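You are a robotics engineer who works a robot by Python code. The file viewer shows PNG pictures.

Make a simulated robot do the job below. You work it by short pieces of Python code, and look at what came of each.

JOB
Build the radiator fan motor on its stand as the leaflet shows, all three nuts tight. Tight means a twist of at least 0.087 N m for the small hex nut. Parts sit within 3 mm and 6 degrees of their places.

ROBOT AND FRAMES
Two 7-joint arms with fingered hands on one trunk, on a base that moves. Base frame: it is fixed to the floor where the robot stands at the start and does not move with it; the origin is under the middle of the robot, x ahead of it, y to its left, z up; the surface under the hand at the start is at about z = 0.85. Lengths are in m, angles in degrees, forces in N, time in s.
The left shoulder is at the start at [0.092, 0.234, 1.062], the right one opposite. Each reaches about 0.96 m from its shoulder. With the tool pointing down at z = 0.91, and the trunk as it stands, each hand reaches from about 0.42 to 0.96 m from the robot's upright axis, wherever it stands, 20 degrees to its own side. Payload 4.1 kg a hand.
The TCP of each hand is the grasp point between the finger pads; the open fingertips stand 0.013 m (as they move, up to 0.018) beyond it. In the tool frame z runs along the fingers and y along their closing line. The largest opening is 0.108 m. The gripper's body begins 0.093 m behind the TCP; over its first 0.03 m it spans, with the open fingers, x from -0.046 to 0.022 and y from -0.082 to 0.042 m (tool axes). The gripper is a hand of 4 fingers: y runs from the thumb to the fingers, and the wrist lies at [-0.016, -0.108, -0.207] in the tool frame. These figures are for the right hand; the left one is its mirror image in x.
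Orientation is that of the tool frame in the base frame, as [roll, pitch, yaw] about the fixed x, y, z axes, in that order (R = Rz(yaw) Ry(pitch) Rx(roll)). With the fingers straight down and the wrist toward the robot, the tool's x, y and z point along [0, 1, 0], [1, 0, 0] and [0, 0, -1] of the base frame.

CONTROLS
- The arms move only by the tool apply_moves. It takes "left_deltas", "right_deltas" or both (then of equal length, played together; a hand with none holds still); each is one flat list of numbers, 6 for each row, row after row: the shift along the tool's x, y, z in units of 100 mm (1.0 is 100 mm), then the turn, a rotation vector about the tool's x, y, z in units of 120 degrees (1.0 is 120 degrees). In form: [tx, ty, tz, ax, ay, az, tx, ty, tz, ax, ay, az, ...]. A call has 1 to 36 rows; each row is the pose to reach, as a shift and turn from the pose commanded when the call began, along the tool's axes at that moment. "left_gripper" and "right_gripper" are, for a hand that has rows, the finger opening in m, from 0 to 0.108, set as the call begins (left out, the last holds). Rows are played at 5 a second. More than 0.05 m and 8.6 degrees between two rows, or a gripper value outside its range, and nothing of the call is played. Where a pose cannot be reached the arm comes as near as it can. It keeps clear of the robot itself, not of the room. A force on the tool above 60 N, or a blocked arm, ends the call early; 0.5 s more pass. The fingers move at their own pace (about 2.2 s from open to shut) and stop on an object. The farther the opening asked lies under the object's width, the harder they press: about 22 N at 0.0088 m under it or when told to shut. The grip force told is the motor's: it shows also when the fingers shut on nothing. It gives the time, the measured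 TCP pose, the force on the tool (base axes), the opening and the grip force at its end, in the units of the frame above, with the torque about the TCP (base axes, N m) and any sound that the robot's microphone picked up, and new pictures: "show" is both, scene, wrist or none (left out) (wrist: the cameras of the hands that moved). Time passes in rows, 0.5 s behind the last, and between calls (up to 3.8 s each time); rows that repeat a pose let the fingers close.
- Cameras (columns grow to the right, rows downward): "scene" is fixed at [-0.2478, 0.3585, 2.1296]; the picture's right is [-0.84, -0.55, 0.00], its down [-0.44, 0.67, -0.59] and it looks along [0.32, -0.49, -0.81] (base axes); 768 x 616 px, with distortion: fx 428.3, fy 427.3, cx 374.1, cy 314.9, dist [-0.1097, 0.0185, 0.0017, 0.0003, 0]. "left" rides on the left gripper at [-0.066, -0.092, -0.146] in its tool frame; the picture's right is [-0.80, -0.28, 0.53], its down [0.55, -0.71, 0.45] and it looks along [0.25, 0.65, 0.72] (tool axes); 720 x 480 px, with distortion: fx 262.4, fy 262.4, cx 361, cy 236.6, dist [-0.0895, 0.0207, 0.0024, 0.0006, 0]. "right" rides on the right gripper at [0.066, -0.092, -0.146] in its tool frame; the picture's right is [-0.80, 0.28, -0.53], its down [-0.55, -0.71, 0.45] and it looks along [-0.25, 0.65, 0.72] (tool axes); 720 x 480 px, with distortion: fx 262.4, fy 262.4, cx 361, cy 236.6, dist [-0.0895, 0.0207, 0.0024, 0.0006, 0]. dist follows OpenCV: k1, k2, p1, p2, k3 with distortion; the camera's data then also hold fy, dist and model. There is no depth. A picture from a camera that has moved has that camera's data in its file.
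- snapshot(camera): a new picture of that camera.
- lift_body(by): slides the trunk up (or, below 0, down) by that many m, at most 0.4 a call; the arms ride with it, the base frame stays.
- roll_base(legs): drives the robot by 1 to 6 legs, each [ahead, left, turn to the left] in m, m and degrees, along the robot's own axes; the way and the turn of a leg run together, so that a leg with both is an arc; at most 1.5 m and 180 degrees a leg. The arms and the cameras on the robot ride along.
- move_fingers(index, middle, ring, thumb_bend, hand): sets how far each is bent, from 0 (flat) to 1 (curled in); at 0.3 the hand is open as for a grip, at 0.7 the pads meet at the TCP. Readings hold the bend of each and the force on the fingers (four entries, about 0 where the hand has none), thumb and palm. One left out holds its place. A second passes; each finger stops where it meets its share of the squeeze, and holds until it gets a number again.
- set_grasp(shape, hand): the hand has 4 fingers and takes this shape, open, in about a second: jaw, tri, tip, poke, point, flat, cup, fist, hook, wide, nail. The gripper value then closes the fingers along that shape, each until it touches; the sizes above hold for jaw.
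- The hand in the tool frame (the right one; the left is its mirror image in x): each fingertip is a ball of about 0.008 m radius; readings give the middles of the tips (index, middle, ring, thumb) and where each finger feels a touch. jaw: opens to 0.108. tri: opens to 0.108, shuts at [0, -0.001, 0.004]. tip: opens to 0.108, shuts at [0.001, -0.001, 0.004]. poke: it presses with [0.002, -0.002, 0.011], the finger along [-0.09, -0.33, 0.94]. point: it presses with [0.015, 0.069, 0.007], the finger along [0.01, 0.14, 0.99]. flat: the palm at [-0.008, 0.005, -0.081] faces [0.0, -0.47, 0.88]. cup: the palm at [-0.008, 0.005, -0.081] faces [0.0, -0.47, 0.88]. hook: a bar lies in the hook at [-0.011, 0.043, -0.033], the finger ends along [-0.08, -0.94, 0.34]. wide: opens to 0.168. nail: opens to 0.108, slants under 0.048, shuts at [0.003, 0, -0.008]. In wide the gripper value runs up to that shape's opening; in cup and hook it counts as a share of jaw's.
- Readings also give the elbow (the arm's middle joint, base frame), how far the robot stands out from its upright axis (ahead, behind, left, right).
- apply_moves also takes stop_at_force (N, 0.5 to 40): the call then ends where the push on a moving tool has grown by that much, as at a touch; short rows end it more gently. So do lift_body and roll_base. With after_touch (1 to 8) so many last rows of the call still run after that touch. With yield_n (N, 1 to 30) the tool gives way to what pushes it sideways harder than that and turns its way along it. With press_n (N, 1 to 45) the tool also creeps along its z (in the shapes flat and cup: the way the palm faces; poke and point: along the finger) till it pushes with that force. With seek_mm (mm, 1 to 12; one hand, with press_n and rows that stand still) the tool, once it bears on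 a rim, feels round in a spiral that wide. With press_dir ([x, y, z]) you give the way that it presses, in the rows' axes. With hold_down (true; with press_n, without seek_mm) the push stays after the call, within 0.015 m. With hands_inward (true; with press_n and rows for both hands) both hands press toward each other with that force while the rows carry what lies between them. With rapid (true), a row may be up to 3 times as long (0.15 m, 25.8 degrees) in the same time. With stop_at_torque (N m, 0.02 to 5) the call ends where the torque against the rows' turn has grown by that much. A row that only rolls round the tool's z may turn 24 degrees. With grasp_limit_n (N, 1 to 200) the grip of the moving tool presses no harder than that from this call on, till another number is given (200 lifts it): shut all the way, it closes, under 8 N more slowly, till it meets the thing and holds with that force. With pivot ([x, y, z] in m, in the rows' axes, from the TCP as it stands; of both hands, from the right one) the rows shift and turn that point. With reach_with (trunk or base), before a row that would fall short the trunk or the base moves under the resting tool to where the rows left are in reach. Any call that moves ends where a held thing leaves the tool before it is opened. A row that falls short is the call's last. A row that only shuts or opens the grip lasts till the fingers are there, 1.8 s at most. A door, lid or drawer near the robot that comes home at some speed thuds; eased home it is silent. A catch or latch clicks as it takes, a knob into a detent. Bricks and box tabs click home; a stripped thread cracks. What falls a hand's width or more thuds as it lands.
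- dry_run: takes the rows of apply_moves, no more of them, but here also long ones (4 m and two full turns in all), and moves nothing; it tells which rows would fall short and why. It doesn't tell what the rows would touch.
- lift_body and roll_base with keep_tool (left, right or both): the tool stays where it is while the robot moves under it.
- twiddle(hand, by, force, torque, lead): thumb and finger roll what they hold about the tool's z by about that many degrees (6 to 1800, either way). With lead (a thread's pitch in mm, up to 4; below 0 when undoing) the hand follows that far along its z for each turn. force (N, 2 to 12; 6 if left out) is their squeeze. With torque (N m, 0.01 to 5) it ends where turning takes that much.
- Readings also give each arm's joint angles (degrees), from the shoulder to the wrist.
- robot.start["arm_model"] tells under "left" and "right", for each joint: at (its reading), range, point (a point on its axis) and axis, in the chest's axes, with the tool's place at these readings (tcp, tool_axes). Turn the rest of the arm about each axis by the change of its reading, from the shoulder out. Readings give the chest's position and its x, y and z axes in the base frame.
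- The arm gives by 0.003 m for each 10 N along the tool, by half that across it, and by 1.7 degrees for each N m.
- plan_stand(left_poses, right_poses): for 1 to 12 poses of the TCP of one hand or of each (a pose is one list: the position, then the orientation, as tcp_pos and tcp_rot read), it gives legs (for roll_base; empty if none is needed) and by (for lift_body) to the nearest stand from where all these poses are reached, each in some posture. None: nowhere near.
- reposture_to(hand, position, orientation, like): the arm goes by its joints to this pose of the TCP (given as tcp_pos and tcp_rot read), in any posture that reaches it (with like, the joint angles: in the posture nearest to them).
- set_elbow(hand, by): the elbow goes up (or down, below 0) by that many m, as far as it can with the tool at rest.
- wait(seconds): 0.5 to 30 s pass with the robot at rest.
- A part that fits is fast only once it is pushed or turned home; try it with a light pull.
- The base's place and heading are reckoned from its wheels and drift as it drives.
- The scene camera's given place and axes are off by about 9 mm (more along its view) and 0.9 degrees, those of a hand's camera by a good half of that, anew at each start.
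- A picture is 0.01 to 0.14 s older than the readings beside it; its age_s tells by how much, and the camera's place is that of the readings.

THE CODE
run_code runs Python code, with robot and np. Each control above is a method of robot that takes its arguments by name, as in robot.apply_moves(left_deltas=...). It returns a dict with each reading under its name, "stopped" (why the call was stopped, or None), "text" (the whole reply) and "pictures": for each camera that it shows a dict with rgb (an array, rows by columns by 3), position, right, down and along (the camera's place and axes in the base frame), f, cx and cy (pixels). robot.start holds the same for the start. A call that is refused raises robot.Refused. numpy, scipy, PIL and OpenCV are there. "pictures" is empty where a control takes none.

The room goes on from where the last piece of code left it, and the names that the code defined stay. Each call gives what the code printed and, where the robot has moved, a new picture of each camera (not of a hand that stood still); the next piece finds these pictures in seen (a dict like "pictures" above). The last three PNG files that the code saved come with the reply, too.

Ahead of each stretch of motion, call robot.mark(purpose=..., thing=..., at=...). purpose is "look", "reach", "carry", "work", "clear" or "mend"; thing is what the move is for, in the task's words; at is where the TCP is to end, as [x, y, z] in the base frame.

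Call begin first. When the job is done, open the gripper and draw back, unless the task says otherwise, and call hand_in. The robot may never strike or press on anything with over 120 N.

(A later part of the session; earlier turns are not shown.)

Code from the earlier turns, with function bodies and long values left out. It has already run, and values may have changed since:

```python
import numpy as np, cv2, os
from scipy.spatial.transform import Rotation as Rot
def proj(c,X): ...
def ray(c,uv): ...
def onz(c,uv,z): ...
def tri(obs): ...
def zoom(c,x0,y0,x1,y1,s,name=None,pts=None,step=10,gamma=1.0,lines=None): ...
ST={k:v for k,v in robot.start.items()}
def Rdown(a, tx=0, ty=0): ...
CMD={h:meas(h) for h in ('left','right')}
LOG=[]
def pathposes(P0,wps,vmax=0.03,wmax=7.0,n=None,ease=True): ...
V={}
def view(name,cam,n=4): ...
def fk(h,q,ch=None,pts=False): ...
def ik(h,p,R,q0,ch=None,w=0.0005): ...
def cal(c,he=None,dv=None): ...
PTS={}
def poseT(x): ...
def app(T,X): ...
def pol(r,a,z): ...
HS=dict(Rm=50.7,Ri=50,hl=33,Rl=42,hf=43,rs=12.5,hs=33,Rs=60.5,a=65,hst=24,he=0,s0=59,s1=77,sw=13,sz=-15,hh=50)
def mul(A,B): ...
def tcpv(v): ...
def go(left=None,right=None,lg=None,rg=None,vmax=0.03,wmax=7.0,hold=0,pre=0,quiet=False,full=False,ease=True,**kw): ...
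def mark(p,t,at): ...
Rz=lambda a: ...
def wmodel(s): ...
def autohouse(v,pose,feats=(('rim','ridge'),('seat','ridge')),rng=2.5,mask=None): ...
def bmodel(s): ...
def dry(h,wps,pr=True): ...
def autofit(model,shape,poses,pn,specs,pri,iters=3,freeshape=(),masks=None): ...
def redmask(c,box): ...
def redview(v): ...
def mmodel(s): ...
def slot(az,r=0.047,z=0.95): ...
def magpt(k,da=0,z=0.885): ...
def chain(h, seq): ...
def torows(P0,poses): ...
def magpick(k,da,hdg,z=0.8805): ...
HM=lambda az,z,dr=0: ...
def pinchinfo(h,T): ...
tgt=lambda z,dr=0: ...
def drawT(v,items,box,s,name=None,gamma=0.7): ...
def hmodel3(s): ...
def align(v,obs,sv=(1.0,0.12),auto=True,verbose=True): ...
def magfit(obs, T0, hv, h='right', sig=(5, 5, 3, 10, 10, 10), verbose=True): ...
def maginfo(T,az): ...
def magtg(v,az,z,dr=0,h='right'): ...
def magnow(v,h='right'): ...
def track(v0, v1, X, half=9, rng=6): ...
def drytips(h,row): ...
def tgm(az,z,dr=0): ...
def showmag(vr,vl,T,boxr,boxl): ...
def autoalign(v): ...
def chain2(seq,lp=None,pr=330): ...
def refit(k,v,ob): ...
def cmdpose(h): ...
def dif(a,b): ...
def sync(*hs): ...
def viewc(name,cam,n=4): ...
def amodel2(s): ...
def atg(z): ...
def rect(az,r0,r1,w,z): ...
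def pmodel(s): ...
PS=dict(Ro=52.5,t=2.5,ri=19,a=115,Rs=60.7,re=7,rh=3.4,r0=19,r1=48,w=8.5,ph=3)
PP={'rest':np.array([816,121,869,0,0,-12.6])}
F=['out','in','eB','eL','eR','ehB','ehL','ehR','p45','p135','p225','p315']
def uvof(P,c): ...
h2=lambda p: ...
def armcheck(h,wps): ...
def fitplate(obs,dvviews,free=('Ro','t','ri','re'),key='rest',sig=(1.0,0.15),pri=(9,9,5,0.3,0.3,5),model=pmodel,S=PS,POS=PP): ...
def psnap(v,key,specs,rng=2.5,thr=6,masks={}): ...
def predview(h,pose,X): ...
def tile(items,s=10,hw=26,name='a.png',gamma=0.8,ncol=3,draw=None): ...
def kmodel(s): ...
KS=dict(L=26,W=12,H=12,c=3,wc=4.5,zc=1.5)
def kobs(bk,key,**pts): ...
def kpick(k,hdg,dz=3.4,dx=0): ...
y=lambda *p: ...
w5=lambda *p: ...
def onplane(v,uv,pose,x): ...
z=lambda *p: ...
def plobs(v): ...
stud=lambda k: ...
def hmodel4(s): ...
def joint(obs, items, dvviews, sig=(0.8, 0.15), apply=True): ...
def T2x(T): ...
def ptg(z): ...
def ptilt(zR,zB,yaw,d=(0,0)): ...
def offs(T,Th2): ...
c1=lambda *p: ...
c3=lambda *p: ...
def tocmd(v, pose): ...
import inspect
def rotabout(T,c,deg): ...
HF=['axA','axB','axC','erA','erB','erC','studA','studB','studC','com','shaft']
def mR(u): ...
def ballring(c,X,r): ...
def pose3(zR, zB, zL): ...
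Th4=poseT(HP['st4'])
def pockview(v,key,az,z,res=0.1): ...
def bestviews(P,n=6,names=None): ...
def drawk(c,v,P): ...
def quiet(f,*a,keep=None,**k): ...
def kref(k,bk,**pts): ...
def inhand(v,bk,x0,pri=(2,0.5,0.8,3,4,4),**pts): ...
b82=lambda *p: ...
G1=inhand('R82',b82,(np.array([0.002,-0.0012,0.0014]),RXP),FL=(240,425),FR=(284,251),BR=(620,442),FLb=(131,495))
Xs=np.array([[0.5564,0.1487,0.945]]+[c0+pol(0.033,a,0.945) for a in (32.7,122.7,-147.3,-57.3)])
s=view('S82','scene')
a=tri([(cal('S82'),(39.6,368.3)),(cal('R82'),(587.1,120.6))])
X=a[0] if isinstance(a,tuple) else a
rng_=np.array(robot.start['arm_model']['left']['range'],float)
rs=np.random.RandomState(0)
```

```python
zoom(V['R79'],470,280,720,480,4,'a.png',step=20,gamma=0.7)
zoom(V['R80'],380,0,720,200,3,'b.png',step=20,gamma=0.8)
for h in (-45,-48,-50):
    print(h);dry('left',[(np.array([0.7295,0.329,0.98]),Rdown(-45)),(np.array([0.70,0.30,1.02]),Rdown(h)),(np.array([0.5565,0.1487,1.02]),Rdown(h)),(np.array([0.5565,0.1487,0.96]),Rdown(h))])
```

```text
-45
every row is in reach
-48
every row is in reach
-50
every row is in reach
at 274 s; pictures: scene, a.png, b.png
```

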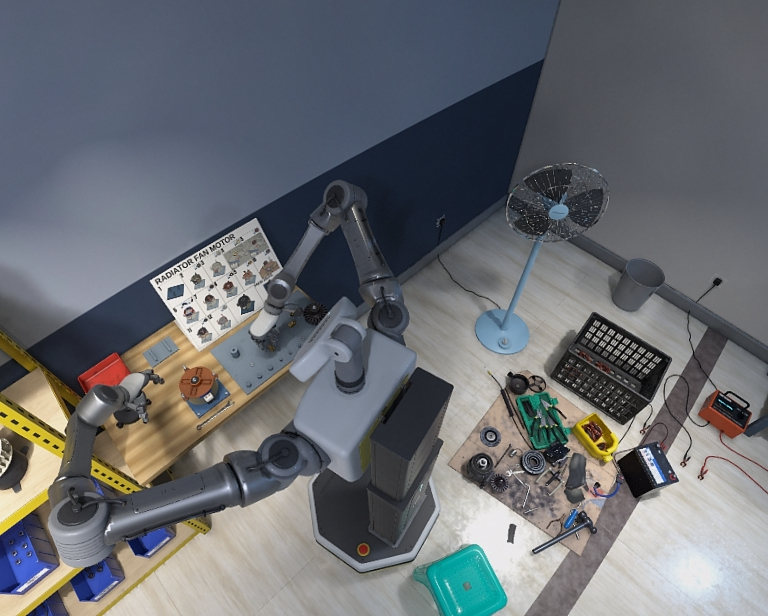

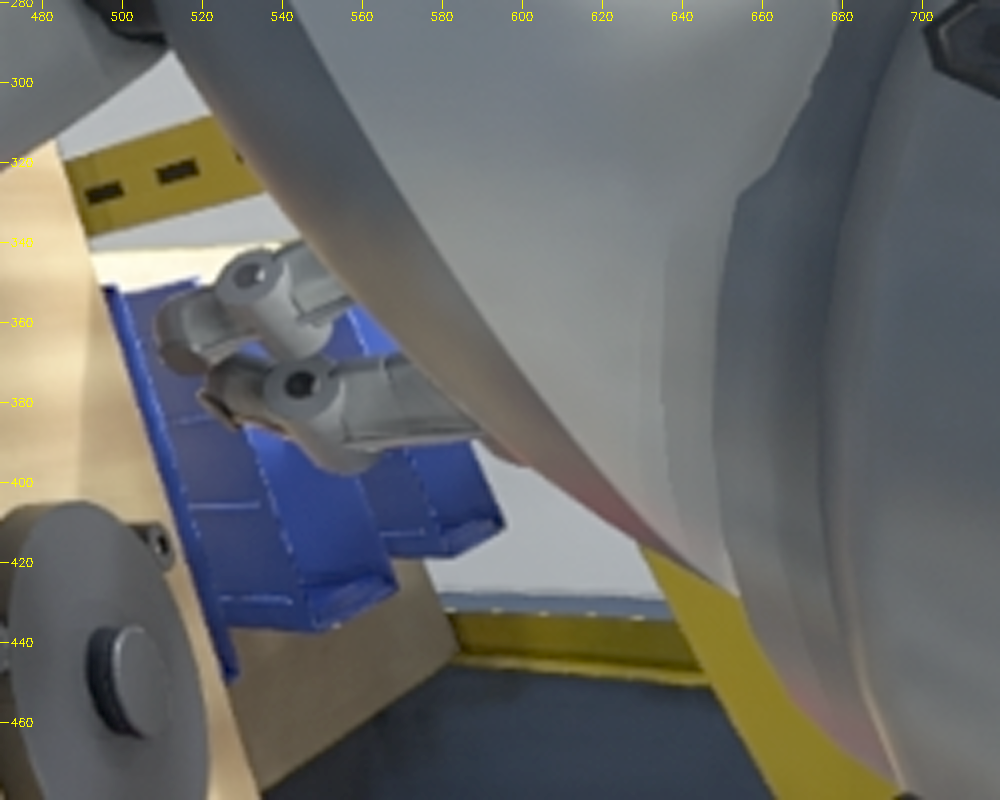

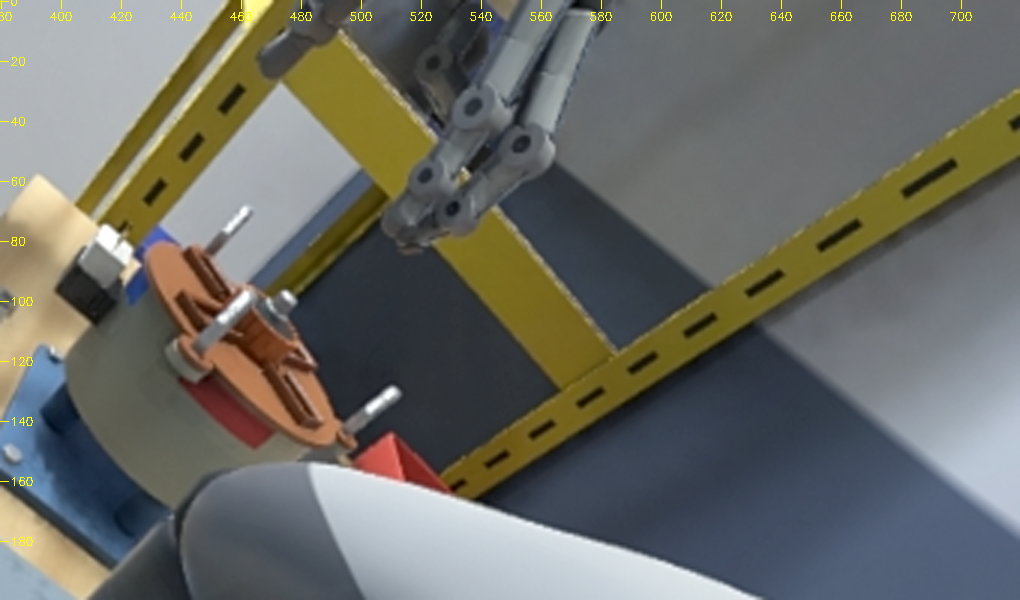

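```python
def plane2(c,u1,u2):
    a=ray(c,np.array(u1,float));b=ray(c,np.array(u2,float))
    a=a[1] if isinstance(a,tuple) else a;b=b[1] if isinstance(b,tuple) else b
    n=np.cross(np.ravel(a),np.ravel(b));n/=np.linalg.norm(n);return n,n@c['position']
def line2(p1,p2,xs):
    return [np.round(np.linalg.solve(np.array([p1[0],p2[0],[1,0,0]]),[p1[1],p2[1],x]),3) for x in xs]
print('top',line2(plane2(cal('R82'),(494.1,12.6),(587.1,120.6)),plane2(cal('S82'),(39.6,368.3),(69.6,419.6)),(0.6,0.7,0.9)))
print('bottom',line2(plane2(cal('R82'),(475,31),(568.5,134)),plane2(cal('R79'),(629,416),(664,479)),(0.6,0.7,0.9)))
# front post edges
def vline(p1,p2,z): return np.round(np.linalg.solve(np.array([p1[0],p2[0],[0,0,1]]),[p1[1],p2[1],z]),3)
a=plane2(cal('R82'),(413,76),(470,14));b=plane2(cal('R79'),(484.5,319.5),(522,308.5));print('front edge',vline(a,b,0.9),vline(a,b,1.1))
a=plane2(cal('R82'),(433,79),(475,31));b=plane2(cal('R79'),(492,338),(536,328));print('rear edge',vline(a,b,0.9),vline(a,b,1.1))
```

```text
top [array([0.6  , 0.483, 1.03 ]), array([0.7  , 0.464, 1.03 ]), array([0.9  , 0.427, 1.03 ])]
bottom [array([0.6  , 0.509, 0.986]), array([0.7  , 0.484, 0.986]), array([0.9  , 0.435, 0.987])]
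front edge [0.577 0.499 0.9  ] [0.579 0.458 1.1  ]
rear edge [0.614 0.494 0.9  ] [0.623 0.519 1.1  ]
at 274 s; pictures: none, as the robot has not moved
```

```python
def ktarget(az,dr=0.5,dz=0):
    Tp=poseT(PP['in']);return (app(Tp,pol(32.75+dr,az,11.6+dz)/1000),Tp[1]@Rz(az+180))
def kplace(az,G,dr=0.5,dz=0,level=0.6):
    Tk=ktarget(az,dr,dz);R=Tk[1]@G[1].T
    # take only part of the tilt
    h=np.degrees(np.arctan2(R[1,1],R[0,1]));R0=Rdown(h);R=Rot.from_rotvec(level*Rot.from_matrix(R@R0.T).as_rotvec()).as_matrix()@R0
    return Tk[0]-R@G[0],R,h
pp,Rp,h=kplace(45,G1);print(pp,h)
wr=[(np.array([0.485,-0.06,0.985]),Rdown(88)),(np.array([0.56,0.10,1.0]),Rdown(112)),(pp+[0,-0.002,0.04],Rp),(pp+[0,0,0.016],Rp)]
wl=[(np.array([0.66,0.325,1.0]),Rdown(-48))]
dry('right',wr);dry('left',wl)
mark('carry','brush 1',pp)
r=go(left=wl,right=wr,vmax=0.035,wmax=7,full=True)
c=viewc('R83','right');c2=viewc('L83','left')
T=poseT(PP['in'])
drawT('R83',[(pmodel,PS,T,F),(hmodel4,HS,Th4,HF),(kmodel,KS,mul(tcpv('R83'),G1),['top','carb'])],(240,190,400,350),6,'a.png',gamma=0.7)
u=proj(cal('L83'),T[0]);drawT('L83',[(pmodel,PS,T,F),(hmodel4,HS,Th4,HF),(kmodel,KS,mul(tcpv('R83'),G1),['top','carb'])],(u[0]-85,u[1]-70,u[0]+85,u[1]+70),6,'b.png');
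```

```text
[0.5873 0.1692 0.9534] 118.27661023296464
every row is in reach
every row is in reach
t 276.6 stopped: stopped in row 11 (left hand): the arm was blocked (forearm on something outside); the commanded pose is now the measured one
  > left joints allow a turn about the tool's z of: [330.0, -20.0]
  > right joints allow a turn about the tool's z of: [70.0, -310.0]
  > the left forearm leant on something, up to 68 N
  > hardest press of base, trunk or arm so far: 63 N
  > stops so far: 1
  > stopped in row 11 (left hand): the arm was blocked (forearm on something outside); the commanded pose is now the measured one
left [0.6315, 0.2998, 1.0064] [-179.8, 0.0, 39.3] F [-2.1, -3.5, 1.0] T [0.36, -0.24, 0.05] open 0.1022 grip 0.0
   tips [[-0.0101, 0.0607, 0.0044], [0.0087, 0.0605, 0.0041], [0.0267, -0.0083, -0.0592], [0.0075, -0.0609, 0.0025]] ff [0.0, 0.0, 0.0, 0.1, 0.0, 0.0] bend [0.31, 0.3, 0.95, 0.32] 
   q [103.1, 80.2, -118.2, 91.4, -37.2, 37.9, 130.2] elbow [0.2881, 0.5378, 1.3006]
right [0.5499, 0.0852, 1.0056] [179.7, -0.3, -159.1] F [-0.5, 0.0, -0.5] T [-0.01, -0.04, 0.0] open 0.0062 grip 6.9
   tips [[0.001, 0.0112, 0.0048], [-0.0081, -0.0029, -0.0643], [-0.0268, -0.0038, -0.0709], [-0.0004, -0.0126, 0.0033]] ff [6.9, 0.0, 0.0, 0.1, 6.8, 0.0] bend [0.66, 1.0, 1.0, 0.67] 
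   q [106.8, 35.2, -108.0, 81.9, -22.6, 49.6, 104.0] elbow [0.4531, -0.2867, 1.2936]
   meas-cmd mm [0. 0. 0.] deg [0. 0. 0.] meanF None touch None
   meas-cmd mm [0. 0. 0.] deg [0. 0. 0.] meanF None touch [[0.0013, 0.0061, 0.0054], None, None, [0.0007, -0.0069, 0.0032]]
at 277 s; hardest press of base, trunk or arm so far: 63 N; pictures: scene, right, left, a.png, b.png
```

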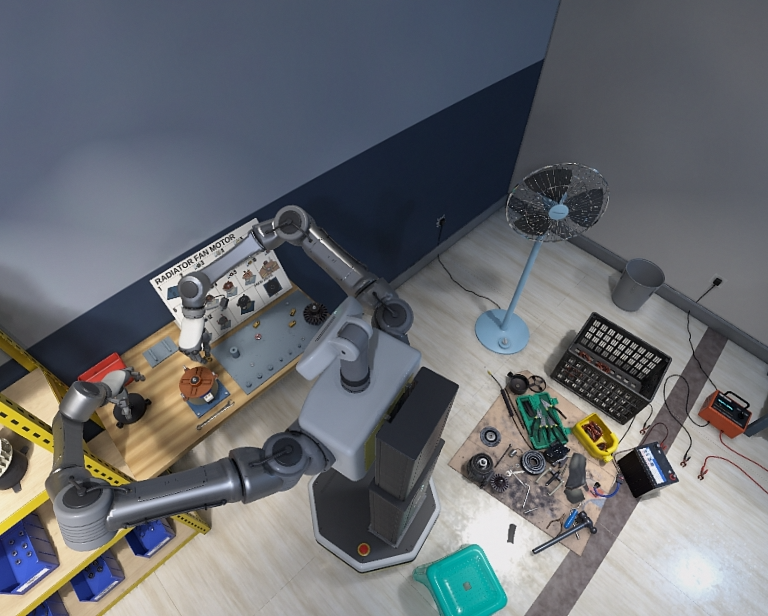

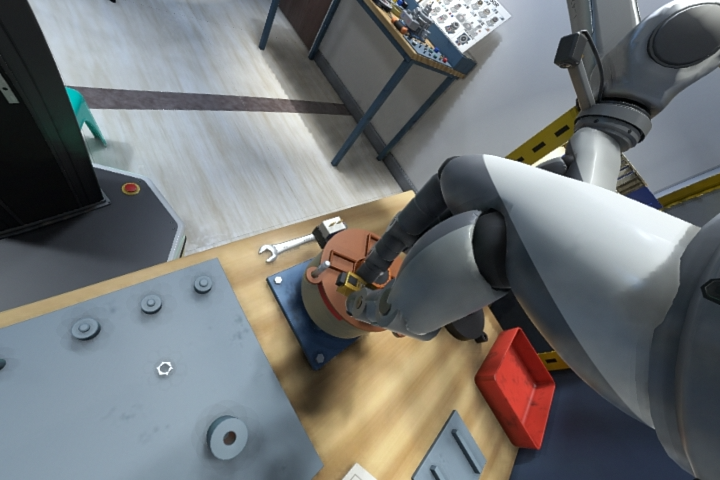

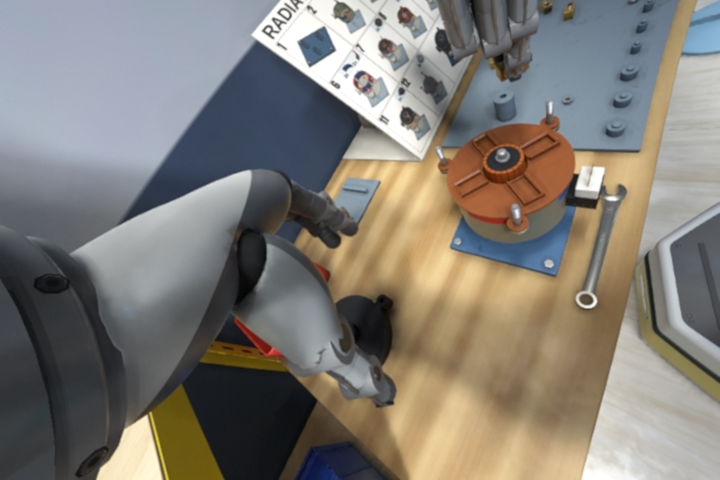

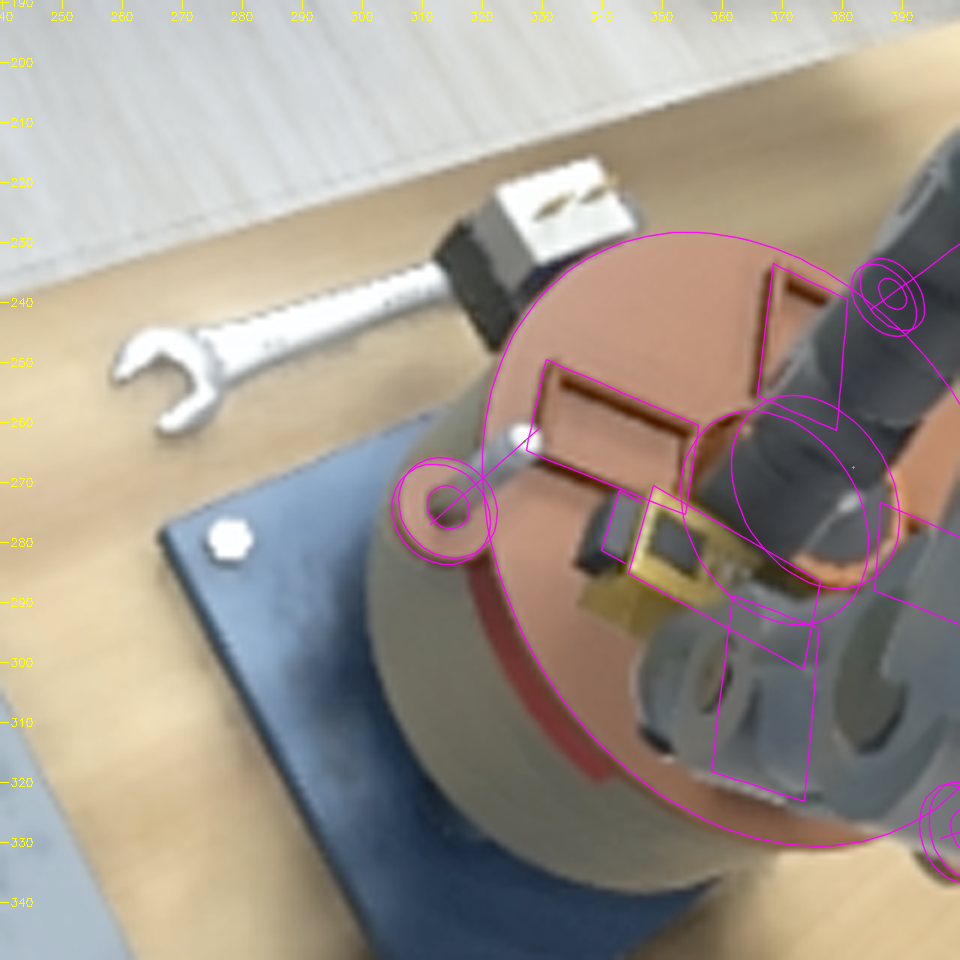

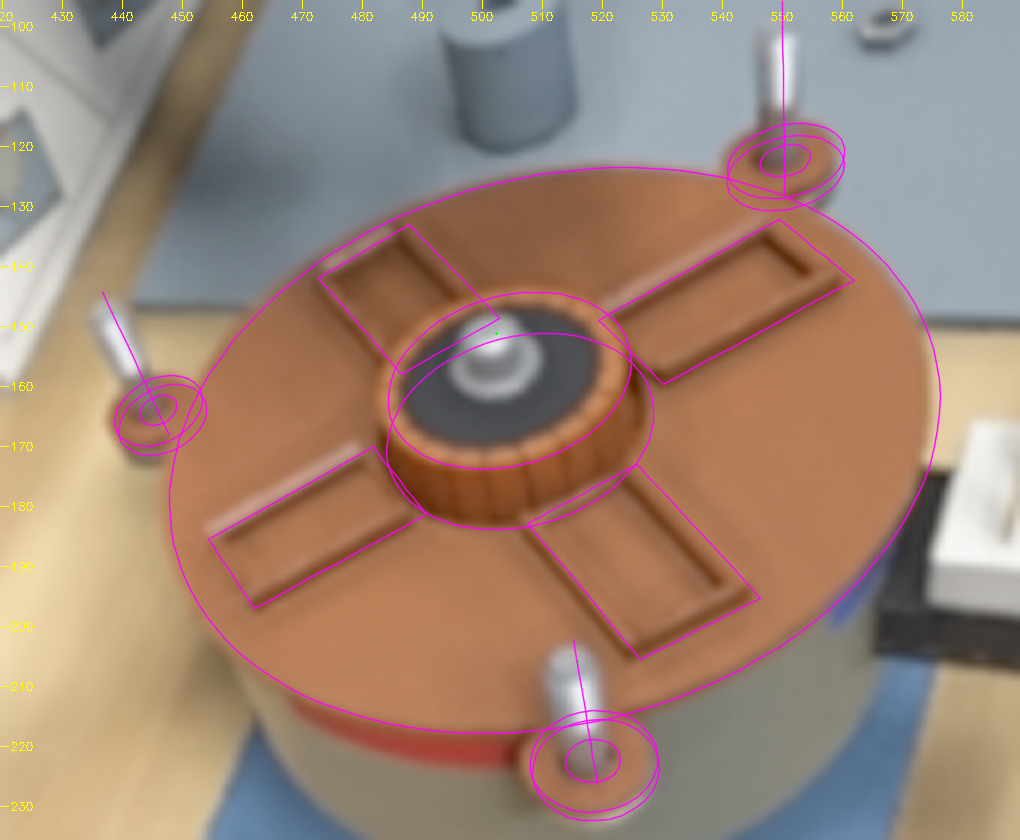

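```python
s=view('S83','scene');cs=cal('S83')
q=np.array(ST['left_joint angles'],float);P,RR,J,A=fk('left',q,pts=True);print(np.round(J,3),np.round(P,3),ST['chest position'])
L=[proj(cs,np.array(J)),proj(cs,np.linspace([0.577,0.49,0],[0.577,0.49,1.6],20))]
zoom(s,0,330,240,570,4,'a.png',step=20,lines=L)
for u in ((205,533.5),(211,528.5)): print(onz(cs,np.array(u,float),0.0))
zoom(V['R83'],480,0,720,240,4,'b.png',step=20,gamma=0.7,lines=[proj(cal('R83'),np.linspace([0.577,0.49,0.8],[0.577,0.49,1.4],20)),proj(cal('R83'),np.linspace(J[3],J[5],10))]);
print(LOG[-1]['text'] if isinstance(LOG[-1],dict) else '')
```

```text
[[0.062 0.16  1.149]
 [0.083 0.226 1.175]
 [0.133 0.32  1.218]
 [0.279 0.53  1.305]
 [0.384 0.522 1.275]
 [0.571 0.393 1.216]
 [0.591 0.368 1.172]] [0.626 0.3   1.009] [-0.0038, -0.0056, 1.1474]
[0.5821 0.5303 0.    ]
[0.5741 0.4978 0.    ]
time_s: 276.6
left_tcp_pos: [0.6315, 0.2998, 1.0064]
left_tcp_rot: [-179.8, 0.0, 39.3]
left_force: [-2.1, -3.5, 1.0]
left_wrist_torque: [0.36, -0.24, 0.05]
left_opening: 0.1022
left_gripper_force: 0.0
left_shape: tri
left_bend: [0.31, 0.3, 0.95, 0.32]
left_finger forces: [0.0, 0.0, 0.0, 0.1, 0.0, 0.0]
left_fingertips: [[-0.0101, 0.0607, 0.0044], [0.0087, 0.0605, 0.0041], [0.0267, -0.0083, -0.0592], [0.0075, -0.0609, 0.0025]]
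left_joint angles: [103.1, 80.2, -118.2, 91.4, -37.2, 37.9, 130.2]
left_elbow: [0.2881, 0.5378, 1.3006]
right_tcp_pos: [0.5499, 0.0852, 1.0056]
right_tcp_rot: [179.7, -0.3, -159.1]
right_force: [-0.5, 0.0, -0.5]
right_wrist_torque: [-0.01, -0.04, 0.0]
right_opening: 0.0062
right_gripper_force: 6.9
right_shape: tip
right_bend: [0.66, 1.0, 1.0, 0.67]
right_finger forces: [6.9, 0.0, 0.0, 0.1, 6.8, 0.0]
right_fingertips: [[0.001, 0.0112, 0.0048], [-0.0081, -0.0029, -0.0643], [-0.0268, -0.0038, -0.0709], [-0.0004, -0.0126, 0.0033]]
right_touch: [[0.0013, 0.0061, 0.0054], -, -, [0.0007, -0.0069, 0.0032]]
right_joint angles: [106.8, 35.2, -108.0, 81.9, -22.6, 49.6, 104.0]
right_elbow: [0.4531, -0.2867, 1.2936]
left joints allow a turn about the tool's z of: [330.0, -20.0]
right joints allow a turn about the tool's z of: [70.0, -310.0]
the left forearm leant on something, up to 68 N
trunk travel left (down, up): [-0.654, 0.286]
robot x, y, heading: [-0.0012, -0.0003, -0.1]
stands out: [0.698, 0.289, 0.609, 0.376]
chest position: [-0.0038, -0.0056, 1.1474]
chest axes: [[1.0, 0.0, 0.0031], [-0.0001, 1.0, 0.0058], [-0.0031, -0.0058, 1.0]]
hardest press of base, trunk or arm so far: 63 N
stops so far: 1
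stopped in row 11 (left hand): the arm was blocked (forearm on something outside); the commanded pose is now the measured one
at 277 s; hardest press of base, trunk or arm so far: 63 N; pictures: a.png, b.png
```

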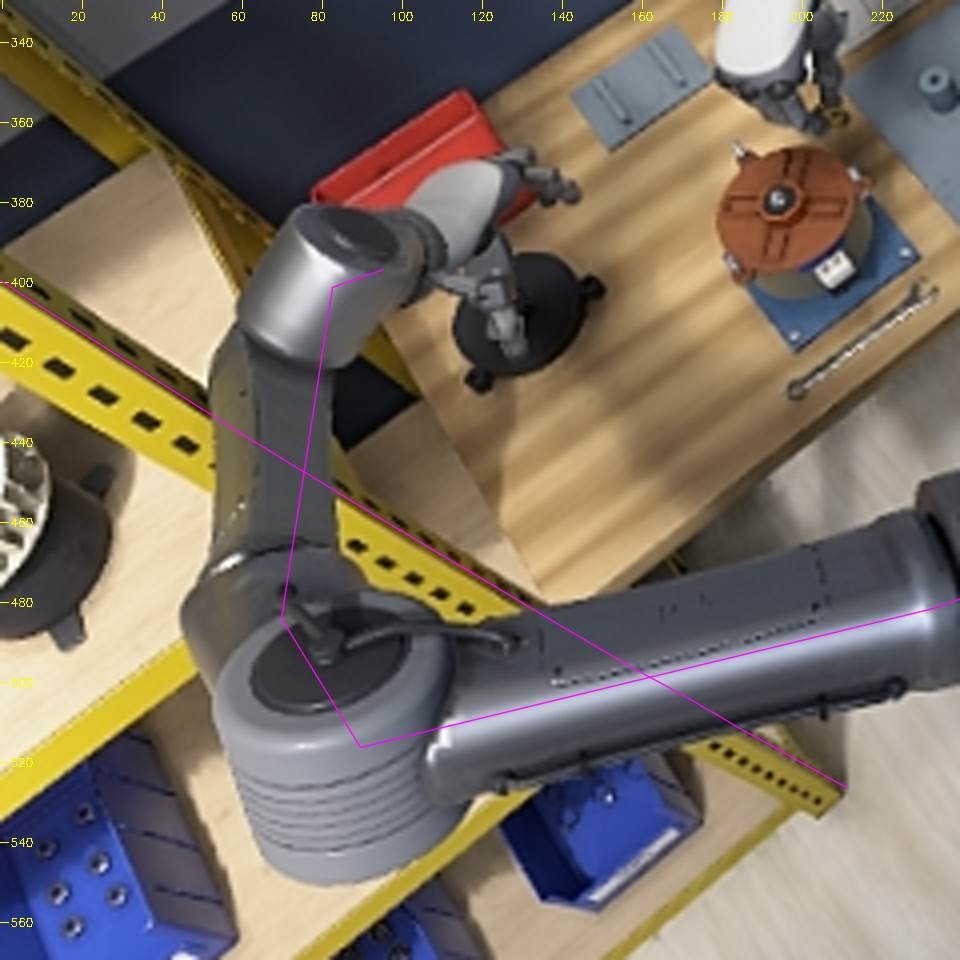

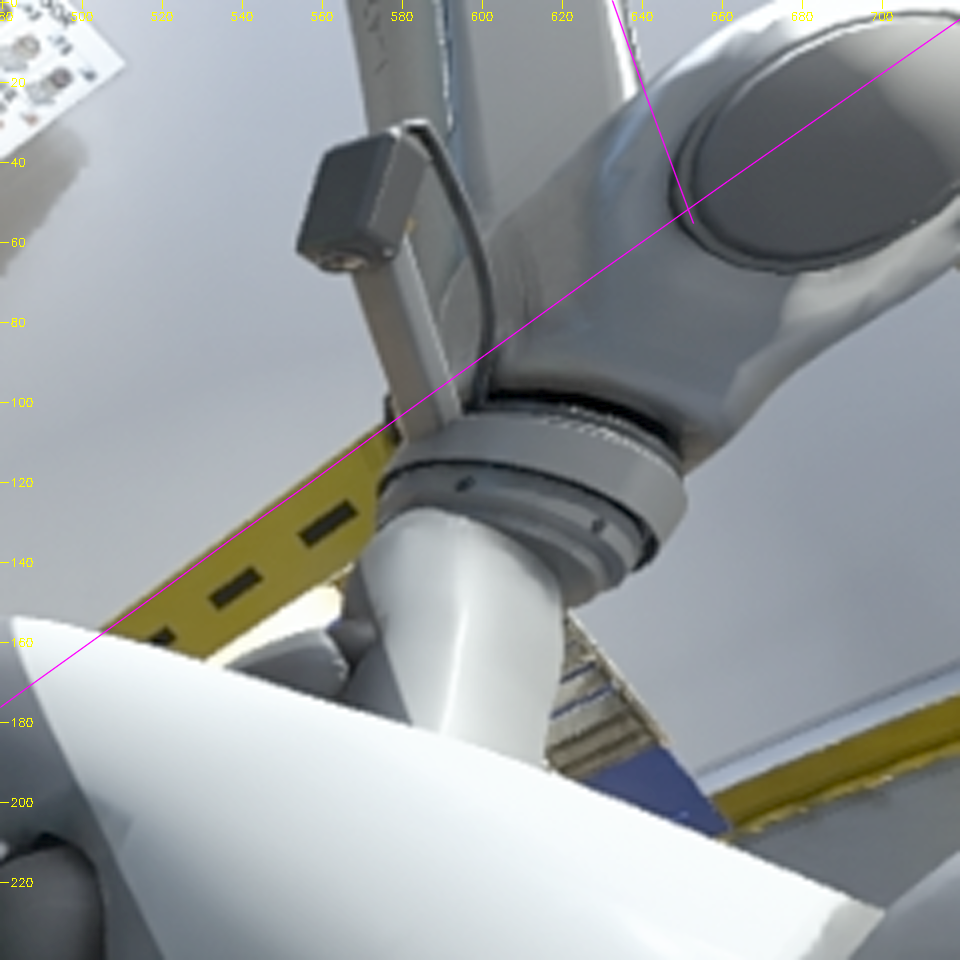

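```python
U2=np.array([np.cos(np.radians(-12.6)),np.sin(np.radians(-12.6))]);V2=np.array([-U2[1],U2[0]]);SC=np.array([0.572,0.493])
def shelfd(X):
    d=X[:,:2]-SC;a=-(d@U2);b=-(d@V2);return np.where((a>0)|(b>0),np.hypot(np.maximum(a,0),np.maximum(b,0)),np.maximum(a,b))
def handpts(h,P,R):
    s=1 if h=='right' else -1
    B=np.array([[x*s,y,z] for x in (-0.051,0.025) for y in (-0.082,0.06) for z in (0,-0.07,-0.14)]+[[0.066*s,-0.092,-0.146],[0.085*s,-0.11,-0.17]]);return P+B@R.T
def lclear(q):
    P,RR,J,A=fk('left',q,pts=True)
    return min(shelfd(np.linspace(J[3],J[4],4)).min()-0.08,shelfd(np.linspace(J[4],J[5],12)).min()-0.075,shelfd(np.linspace(J[5],J[6],3)).min()-0.06,shelfd(handpts('left',P,RR)).min())
def lcheck(wps,q=None,start=None):
    q=np.array(ST['left_joint angles'],float) if q is None else q
    for p_,R_ in pathposes(start or CMD['left'],wps,0.04,8):
        q,e=ik('left',p_,R_,q);P,RR,J,A=fk('left',q,pts=True);print(np.round(p_,3),'clear %.3f'%lclear(q),'elbow',np.round(J[3],2),np.round(q),'err %.1f'%e)
    return q
print('now',lclear(np.array(ST['left_joint angles'],float)))
wl=[(np.array([0.56,0.29,1.02]),Rdown(-55)),(np.array([0.46,0.35,1.04]),Rdown(-70))]
lcheck(wl);dry('left',wl);print(predview('left',wl[-1],Xs).tolist())
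```

```text
now 0.007980929229401787
[0.606 0.293 1.011] clear 0.020 elbow [0.27 0.54 1.31] [ 104.   82. -119.   95.  -39.   37.  131.] err 0.0
[0.574 0.29  1.017] clear 0.038 elbow [0.24 0.55 1.31] [ 106.   86. -119.  101.  -41.   38.  132.] err 0.0
[0.54  0.293 1.024] clear 0.051 elbow [0.22 0.56 1.31] [ 107.   90. -119.  105.  -43.   40.  130.] err 0.0
[0.507 0.307 1.03 ] clear 0.055 elbow [0.19 0.57 1.31] [ 108.   95. -118.  108.  -42.   44.  125.] err 0.0
[0.48  0.329 1.036] clear 0.058 elbow [0.16 0.58 1.3 ] [ 108.  100. -118.  110.  -41.   50.  119.] err 0.0
[0.46 0.35 1.04] clear 0.063 elbow [0.13 0.59 1.29] [ 108.  104. -118.  110.  -40.   54.  113.] err 0.0
every row is in reach
[[339.0, 195.0], [324.0, 211.0], [348.0, 206.0], [354.0, 180.0], [331.0, 186.0]]
at 277 s; hardest press of base, trunk or arm so far: 63 N; pictures: scene
```

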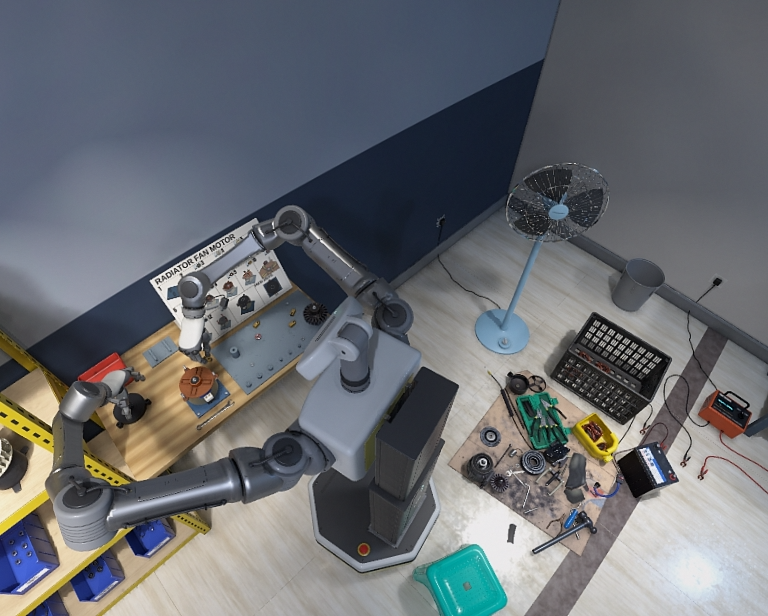

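```python
wl=[(np.array([0.55,0.285,1.02]),Rdown(-53)),(np.array([0.455,0.345,1.04]),Rdown(-53))]
lcheck(wl);dry('left',wl);print(predview('left',wl[-1],Xs).tolist())
```

```text
[0.605 0.291 1.01 ] clear 0.024 elbow [0.27 0.53 1.31] [ 105.   82. -119.   96.  -39.   37.  133.] err 0.0
[0.572 0.286 1.016] clear 0.045 elbow [0.24 0.55 1.32] [ 108.   86. -120.  102.  -43.   36.  136.] err 0.0
[0.537 0.286 1.023] clear 0.066 elbow [0.21 0.56 1.32] [ 110.   90. -122.  108.  -47.   37.  139.] err 0.0
[0.503 0.3   1.029] clear 0.080 elbow [0.18 0.57 1.31] [ 112.   96. -122.  112.  -50.   39.  140.] err 0.0
[0.475 0.323 1.035] clear 0.092 elbow [0.14 0.58 1.3 ] [ 113.  103. -122.  115.  -51.   43.  139.] err 0.0
[0.455 0.345 1.04 ] clear 0.102 elbow [0.11 0.59 1.29] [ 114.  108. -121.  115.  -52.   47.  137.] err 0.0
every row is in reach
[[371.0, 174.0], [353.0, 186.0], [377.0, 188.0], [390.0, 161.0], [366.0, 161.0]]
at 277 s; hardest press of base, trunk or arm so far: 63 N; pictures: scene
```

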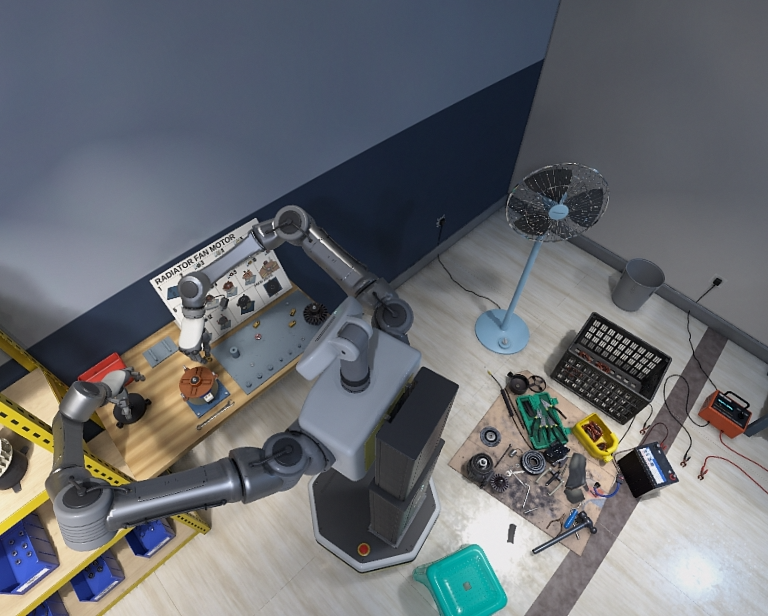

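```python
sync('left','right')
wl=[(np.array([0.55,0.285,1.02]),Rdown(-53)),(np.array([0.44,0.39,1.04]),Rdown(-52))]
dry('left',wl)
mark('mend','left arm clear of the shelf',wl[-1][0])
r=go(left=wl,vmax=0.03,full=True)
if not r['stopped']:
    mark('carry','brush 1',pp)
    r=go(right=[(pp+[-0.002,-0.006,0.04],Rp),(pp+[0,0,0.016],Rp)],vmax=0.025,full=True)
    c=viewc('R84','right');c2=viewc('L84','left')
    def showk(rv,lv,G,box=(270,200,420,350)):
        T=poseT(PP['in']);it=[(pmodel,PS,T,F),(hmodel4,HS,Th4,HF)]+([(kmodel,KS,mul(tcpv(rv),G),['top','carb'])] if G is not None else [])
        drawT(rv,it,box,7,'a.png',gamma=0.7)
        u=proj(cal(lv),T[0]);drawT(lv,it,(u[0]-55,u[1]-50,u[0]+55,u[1]+40),9,'b.png')
    showk('R84','L84',G1)
```

```text
every row is in reach
t 279.1 stopped: None
  > left joints allow a turn about the tool's z of: [320.0, -20.0]
  > the left forearm leant on something, up to 45 N
  > hardest press of base, trunk or arm so far: 63 N
  > stops so far: 1
left [0.4376, 0.3901, 1.0405] [-180.0, 0.2, 37.9] F [0.6, -0.7, -0.8] T [-0.03, -0.03, 0.01] open 0.1022 grip 0.0
   tips [[-0.0101, 0.0607, 0.0044], [0.0087, 0.0605, 0.0041], [0.0267, -0.0083, -0.0592], [0.0075, -0.0609, 0.0025]] ff [0.0, 0.0, 0.1, 0.1, 0.0, 0.0] bend [0.31, 0.3, 0.95, 0.32] 
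   q [113.5, 115.5, -118.9, 115.5, -52.7, 52.8, 133.6] elbow [0.069, 0.6025, 1.2635]
   meas-cmd mm [-2.4  0.1  0.5] deg [-0.12  0.16 -0.1 ] meanF None touch None
t 280.7 stopped: None
  > right joints allow a turn about the tool's z of: [80.0, -50.0]
  > hardest press of base, trunk or arm so far: 63 N
  > stops so far: 1
right [0.5855, 0.1702, 0.9686] [178.6, 0.8, -152.0] F [-0.1, -0.3, -0.1] T [0.01, -0.02, 0.02] open 0.0062 grip 7.3
   tips [[0.001, 0.0112, 0.0048], [-0.0081, -0.0029, -0.0643], [-0.0268, -0.0038, -0.0709], [-0.0004, -0.0126, 0.0033]] ff [6.7, 0.0, 0.1, 0.0, 6.8, 0.1] bend [0.66, 1.0, 1.0, 0.67] 
   q [102.5, 20.7, -106.2, 62.4, -19.8, 56.9, 95.1] elbow [0.4673, -0.2034, 1.2408]
   meas-cmd mm [-1.8  1.  -0.8] deg [-0.16 -0.03 -0.25] meanF None touch [[0.0003, 0.0057, 0.005], None, None, [0.001, -0.0058, 0.0036]]
at 281 s; hardest press of base, trunk or arm so far: 63 N; pictures: scene, right, left, a.png, b.png
```

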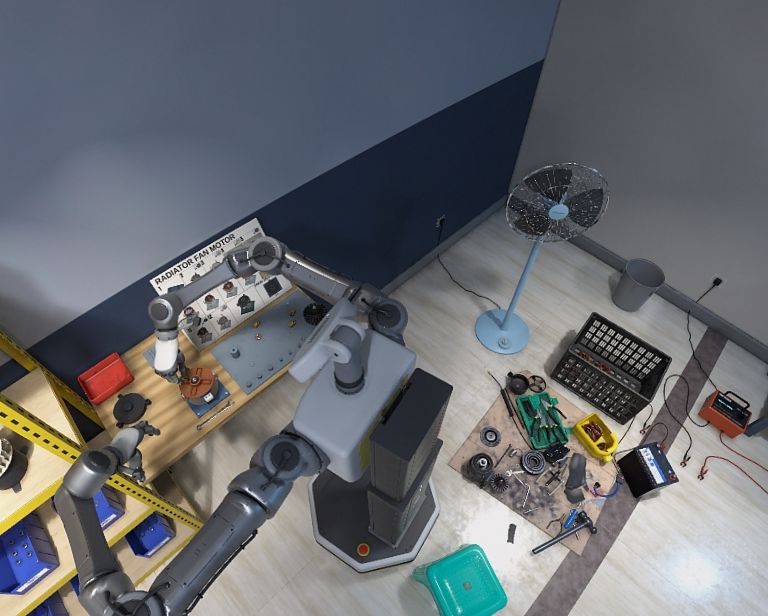

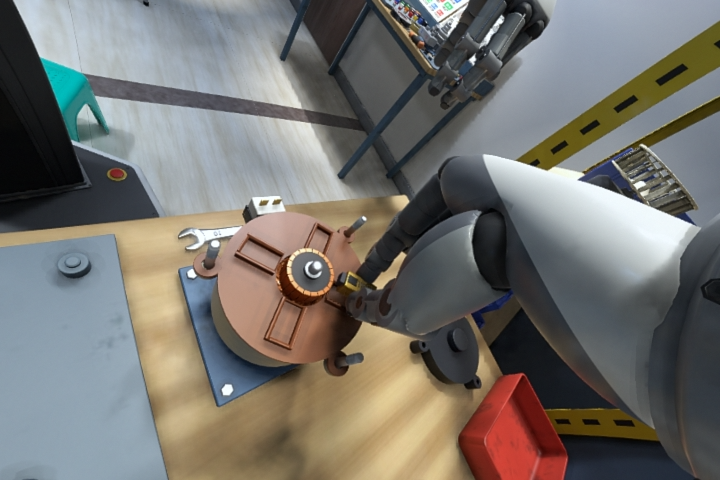

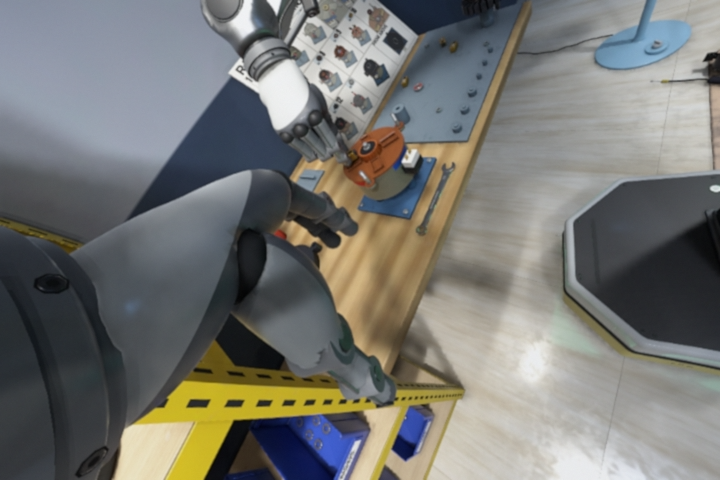

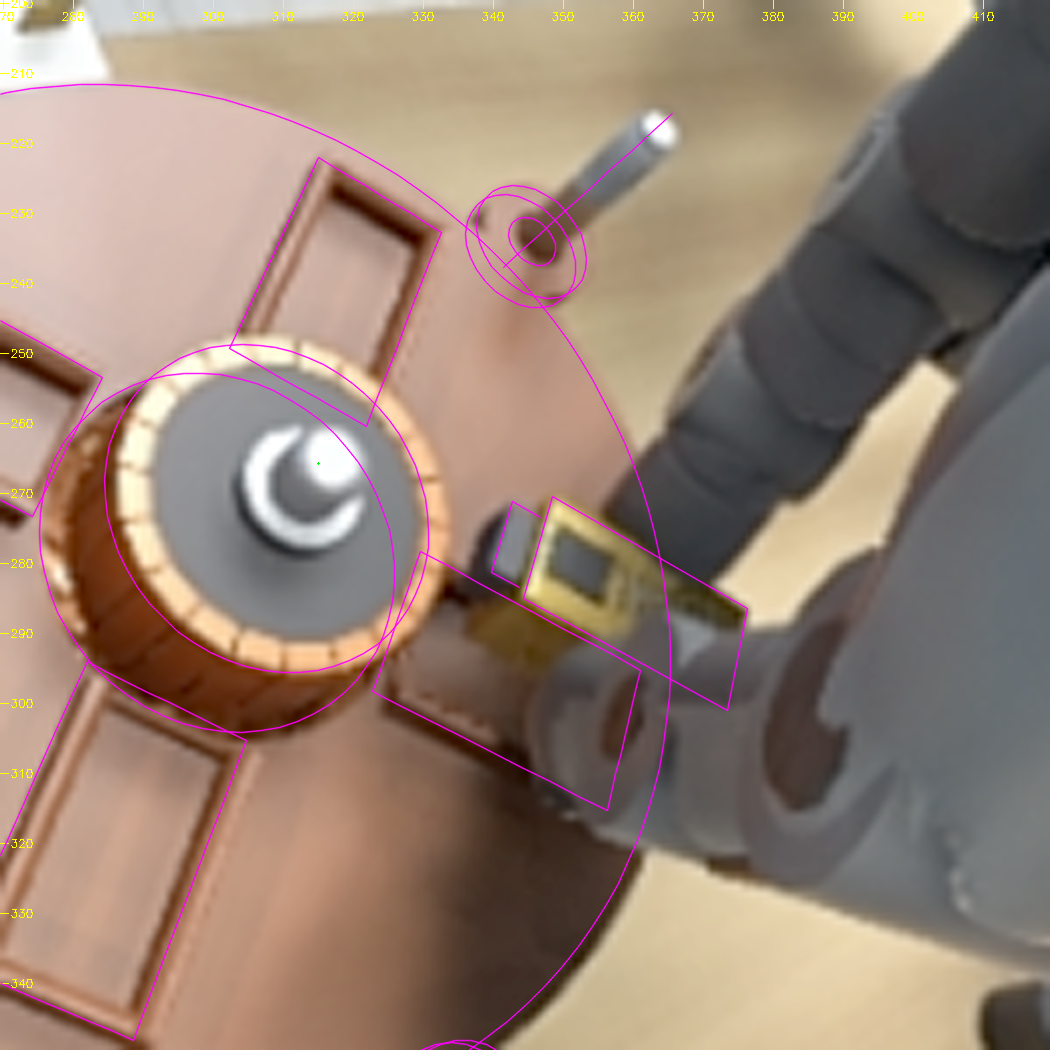

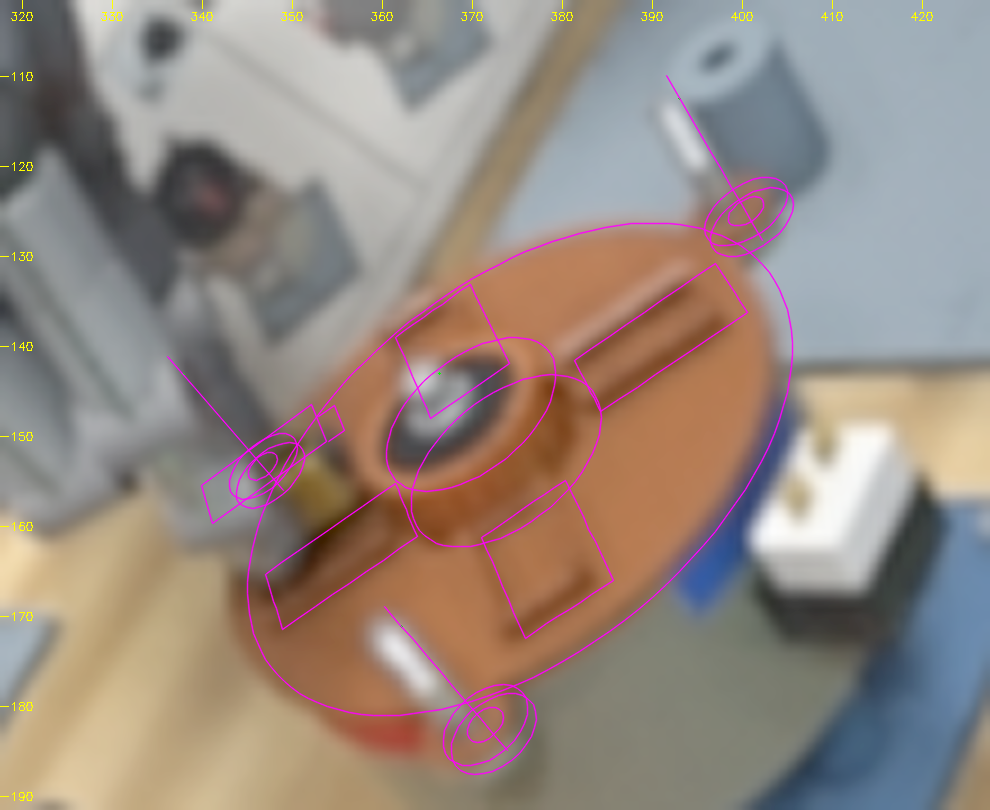

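```python
zoom(V['R84'],185,195,385,385,5,'a.png',gamma=0.8);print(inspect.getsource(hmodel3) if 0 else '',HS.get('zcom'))
```

```text
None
at 281 s; hardest press of base, trunk or arm so far: 63 N; pictures: a.png
```

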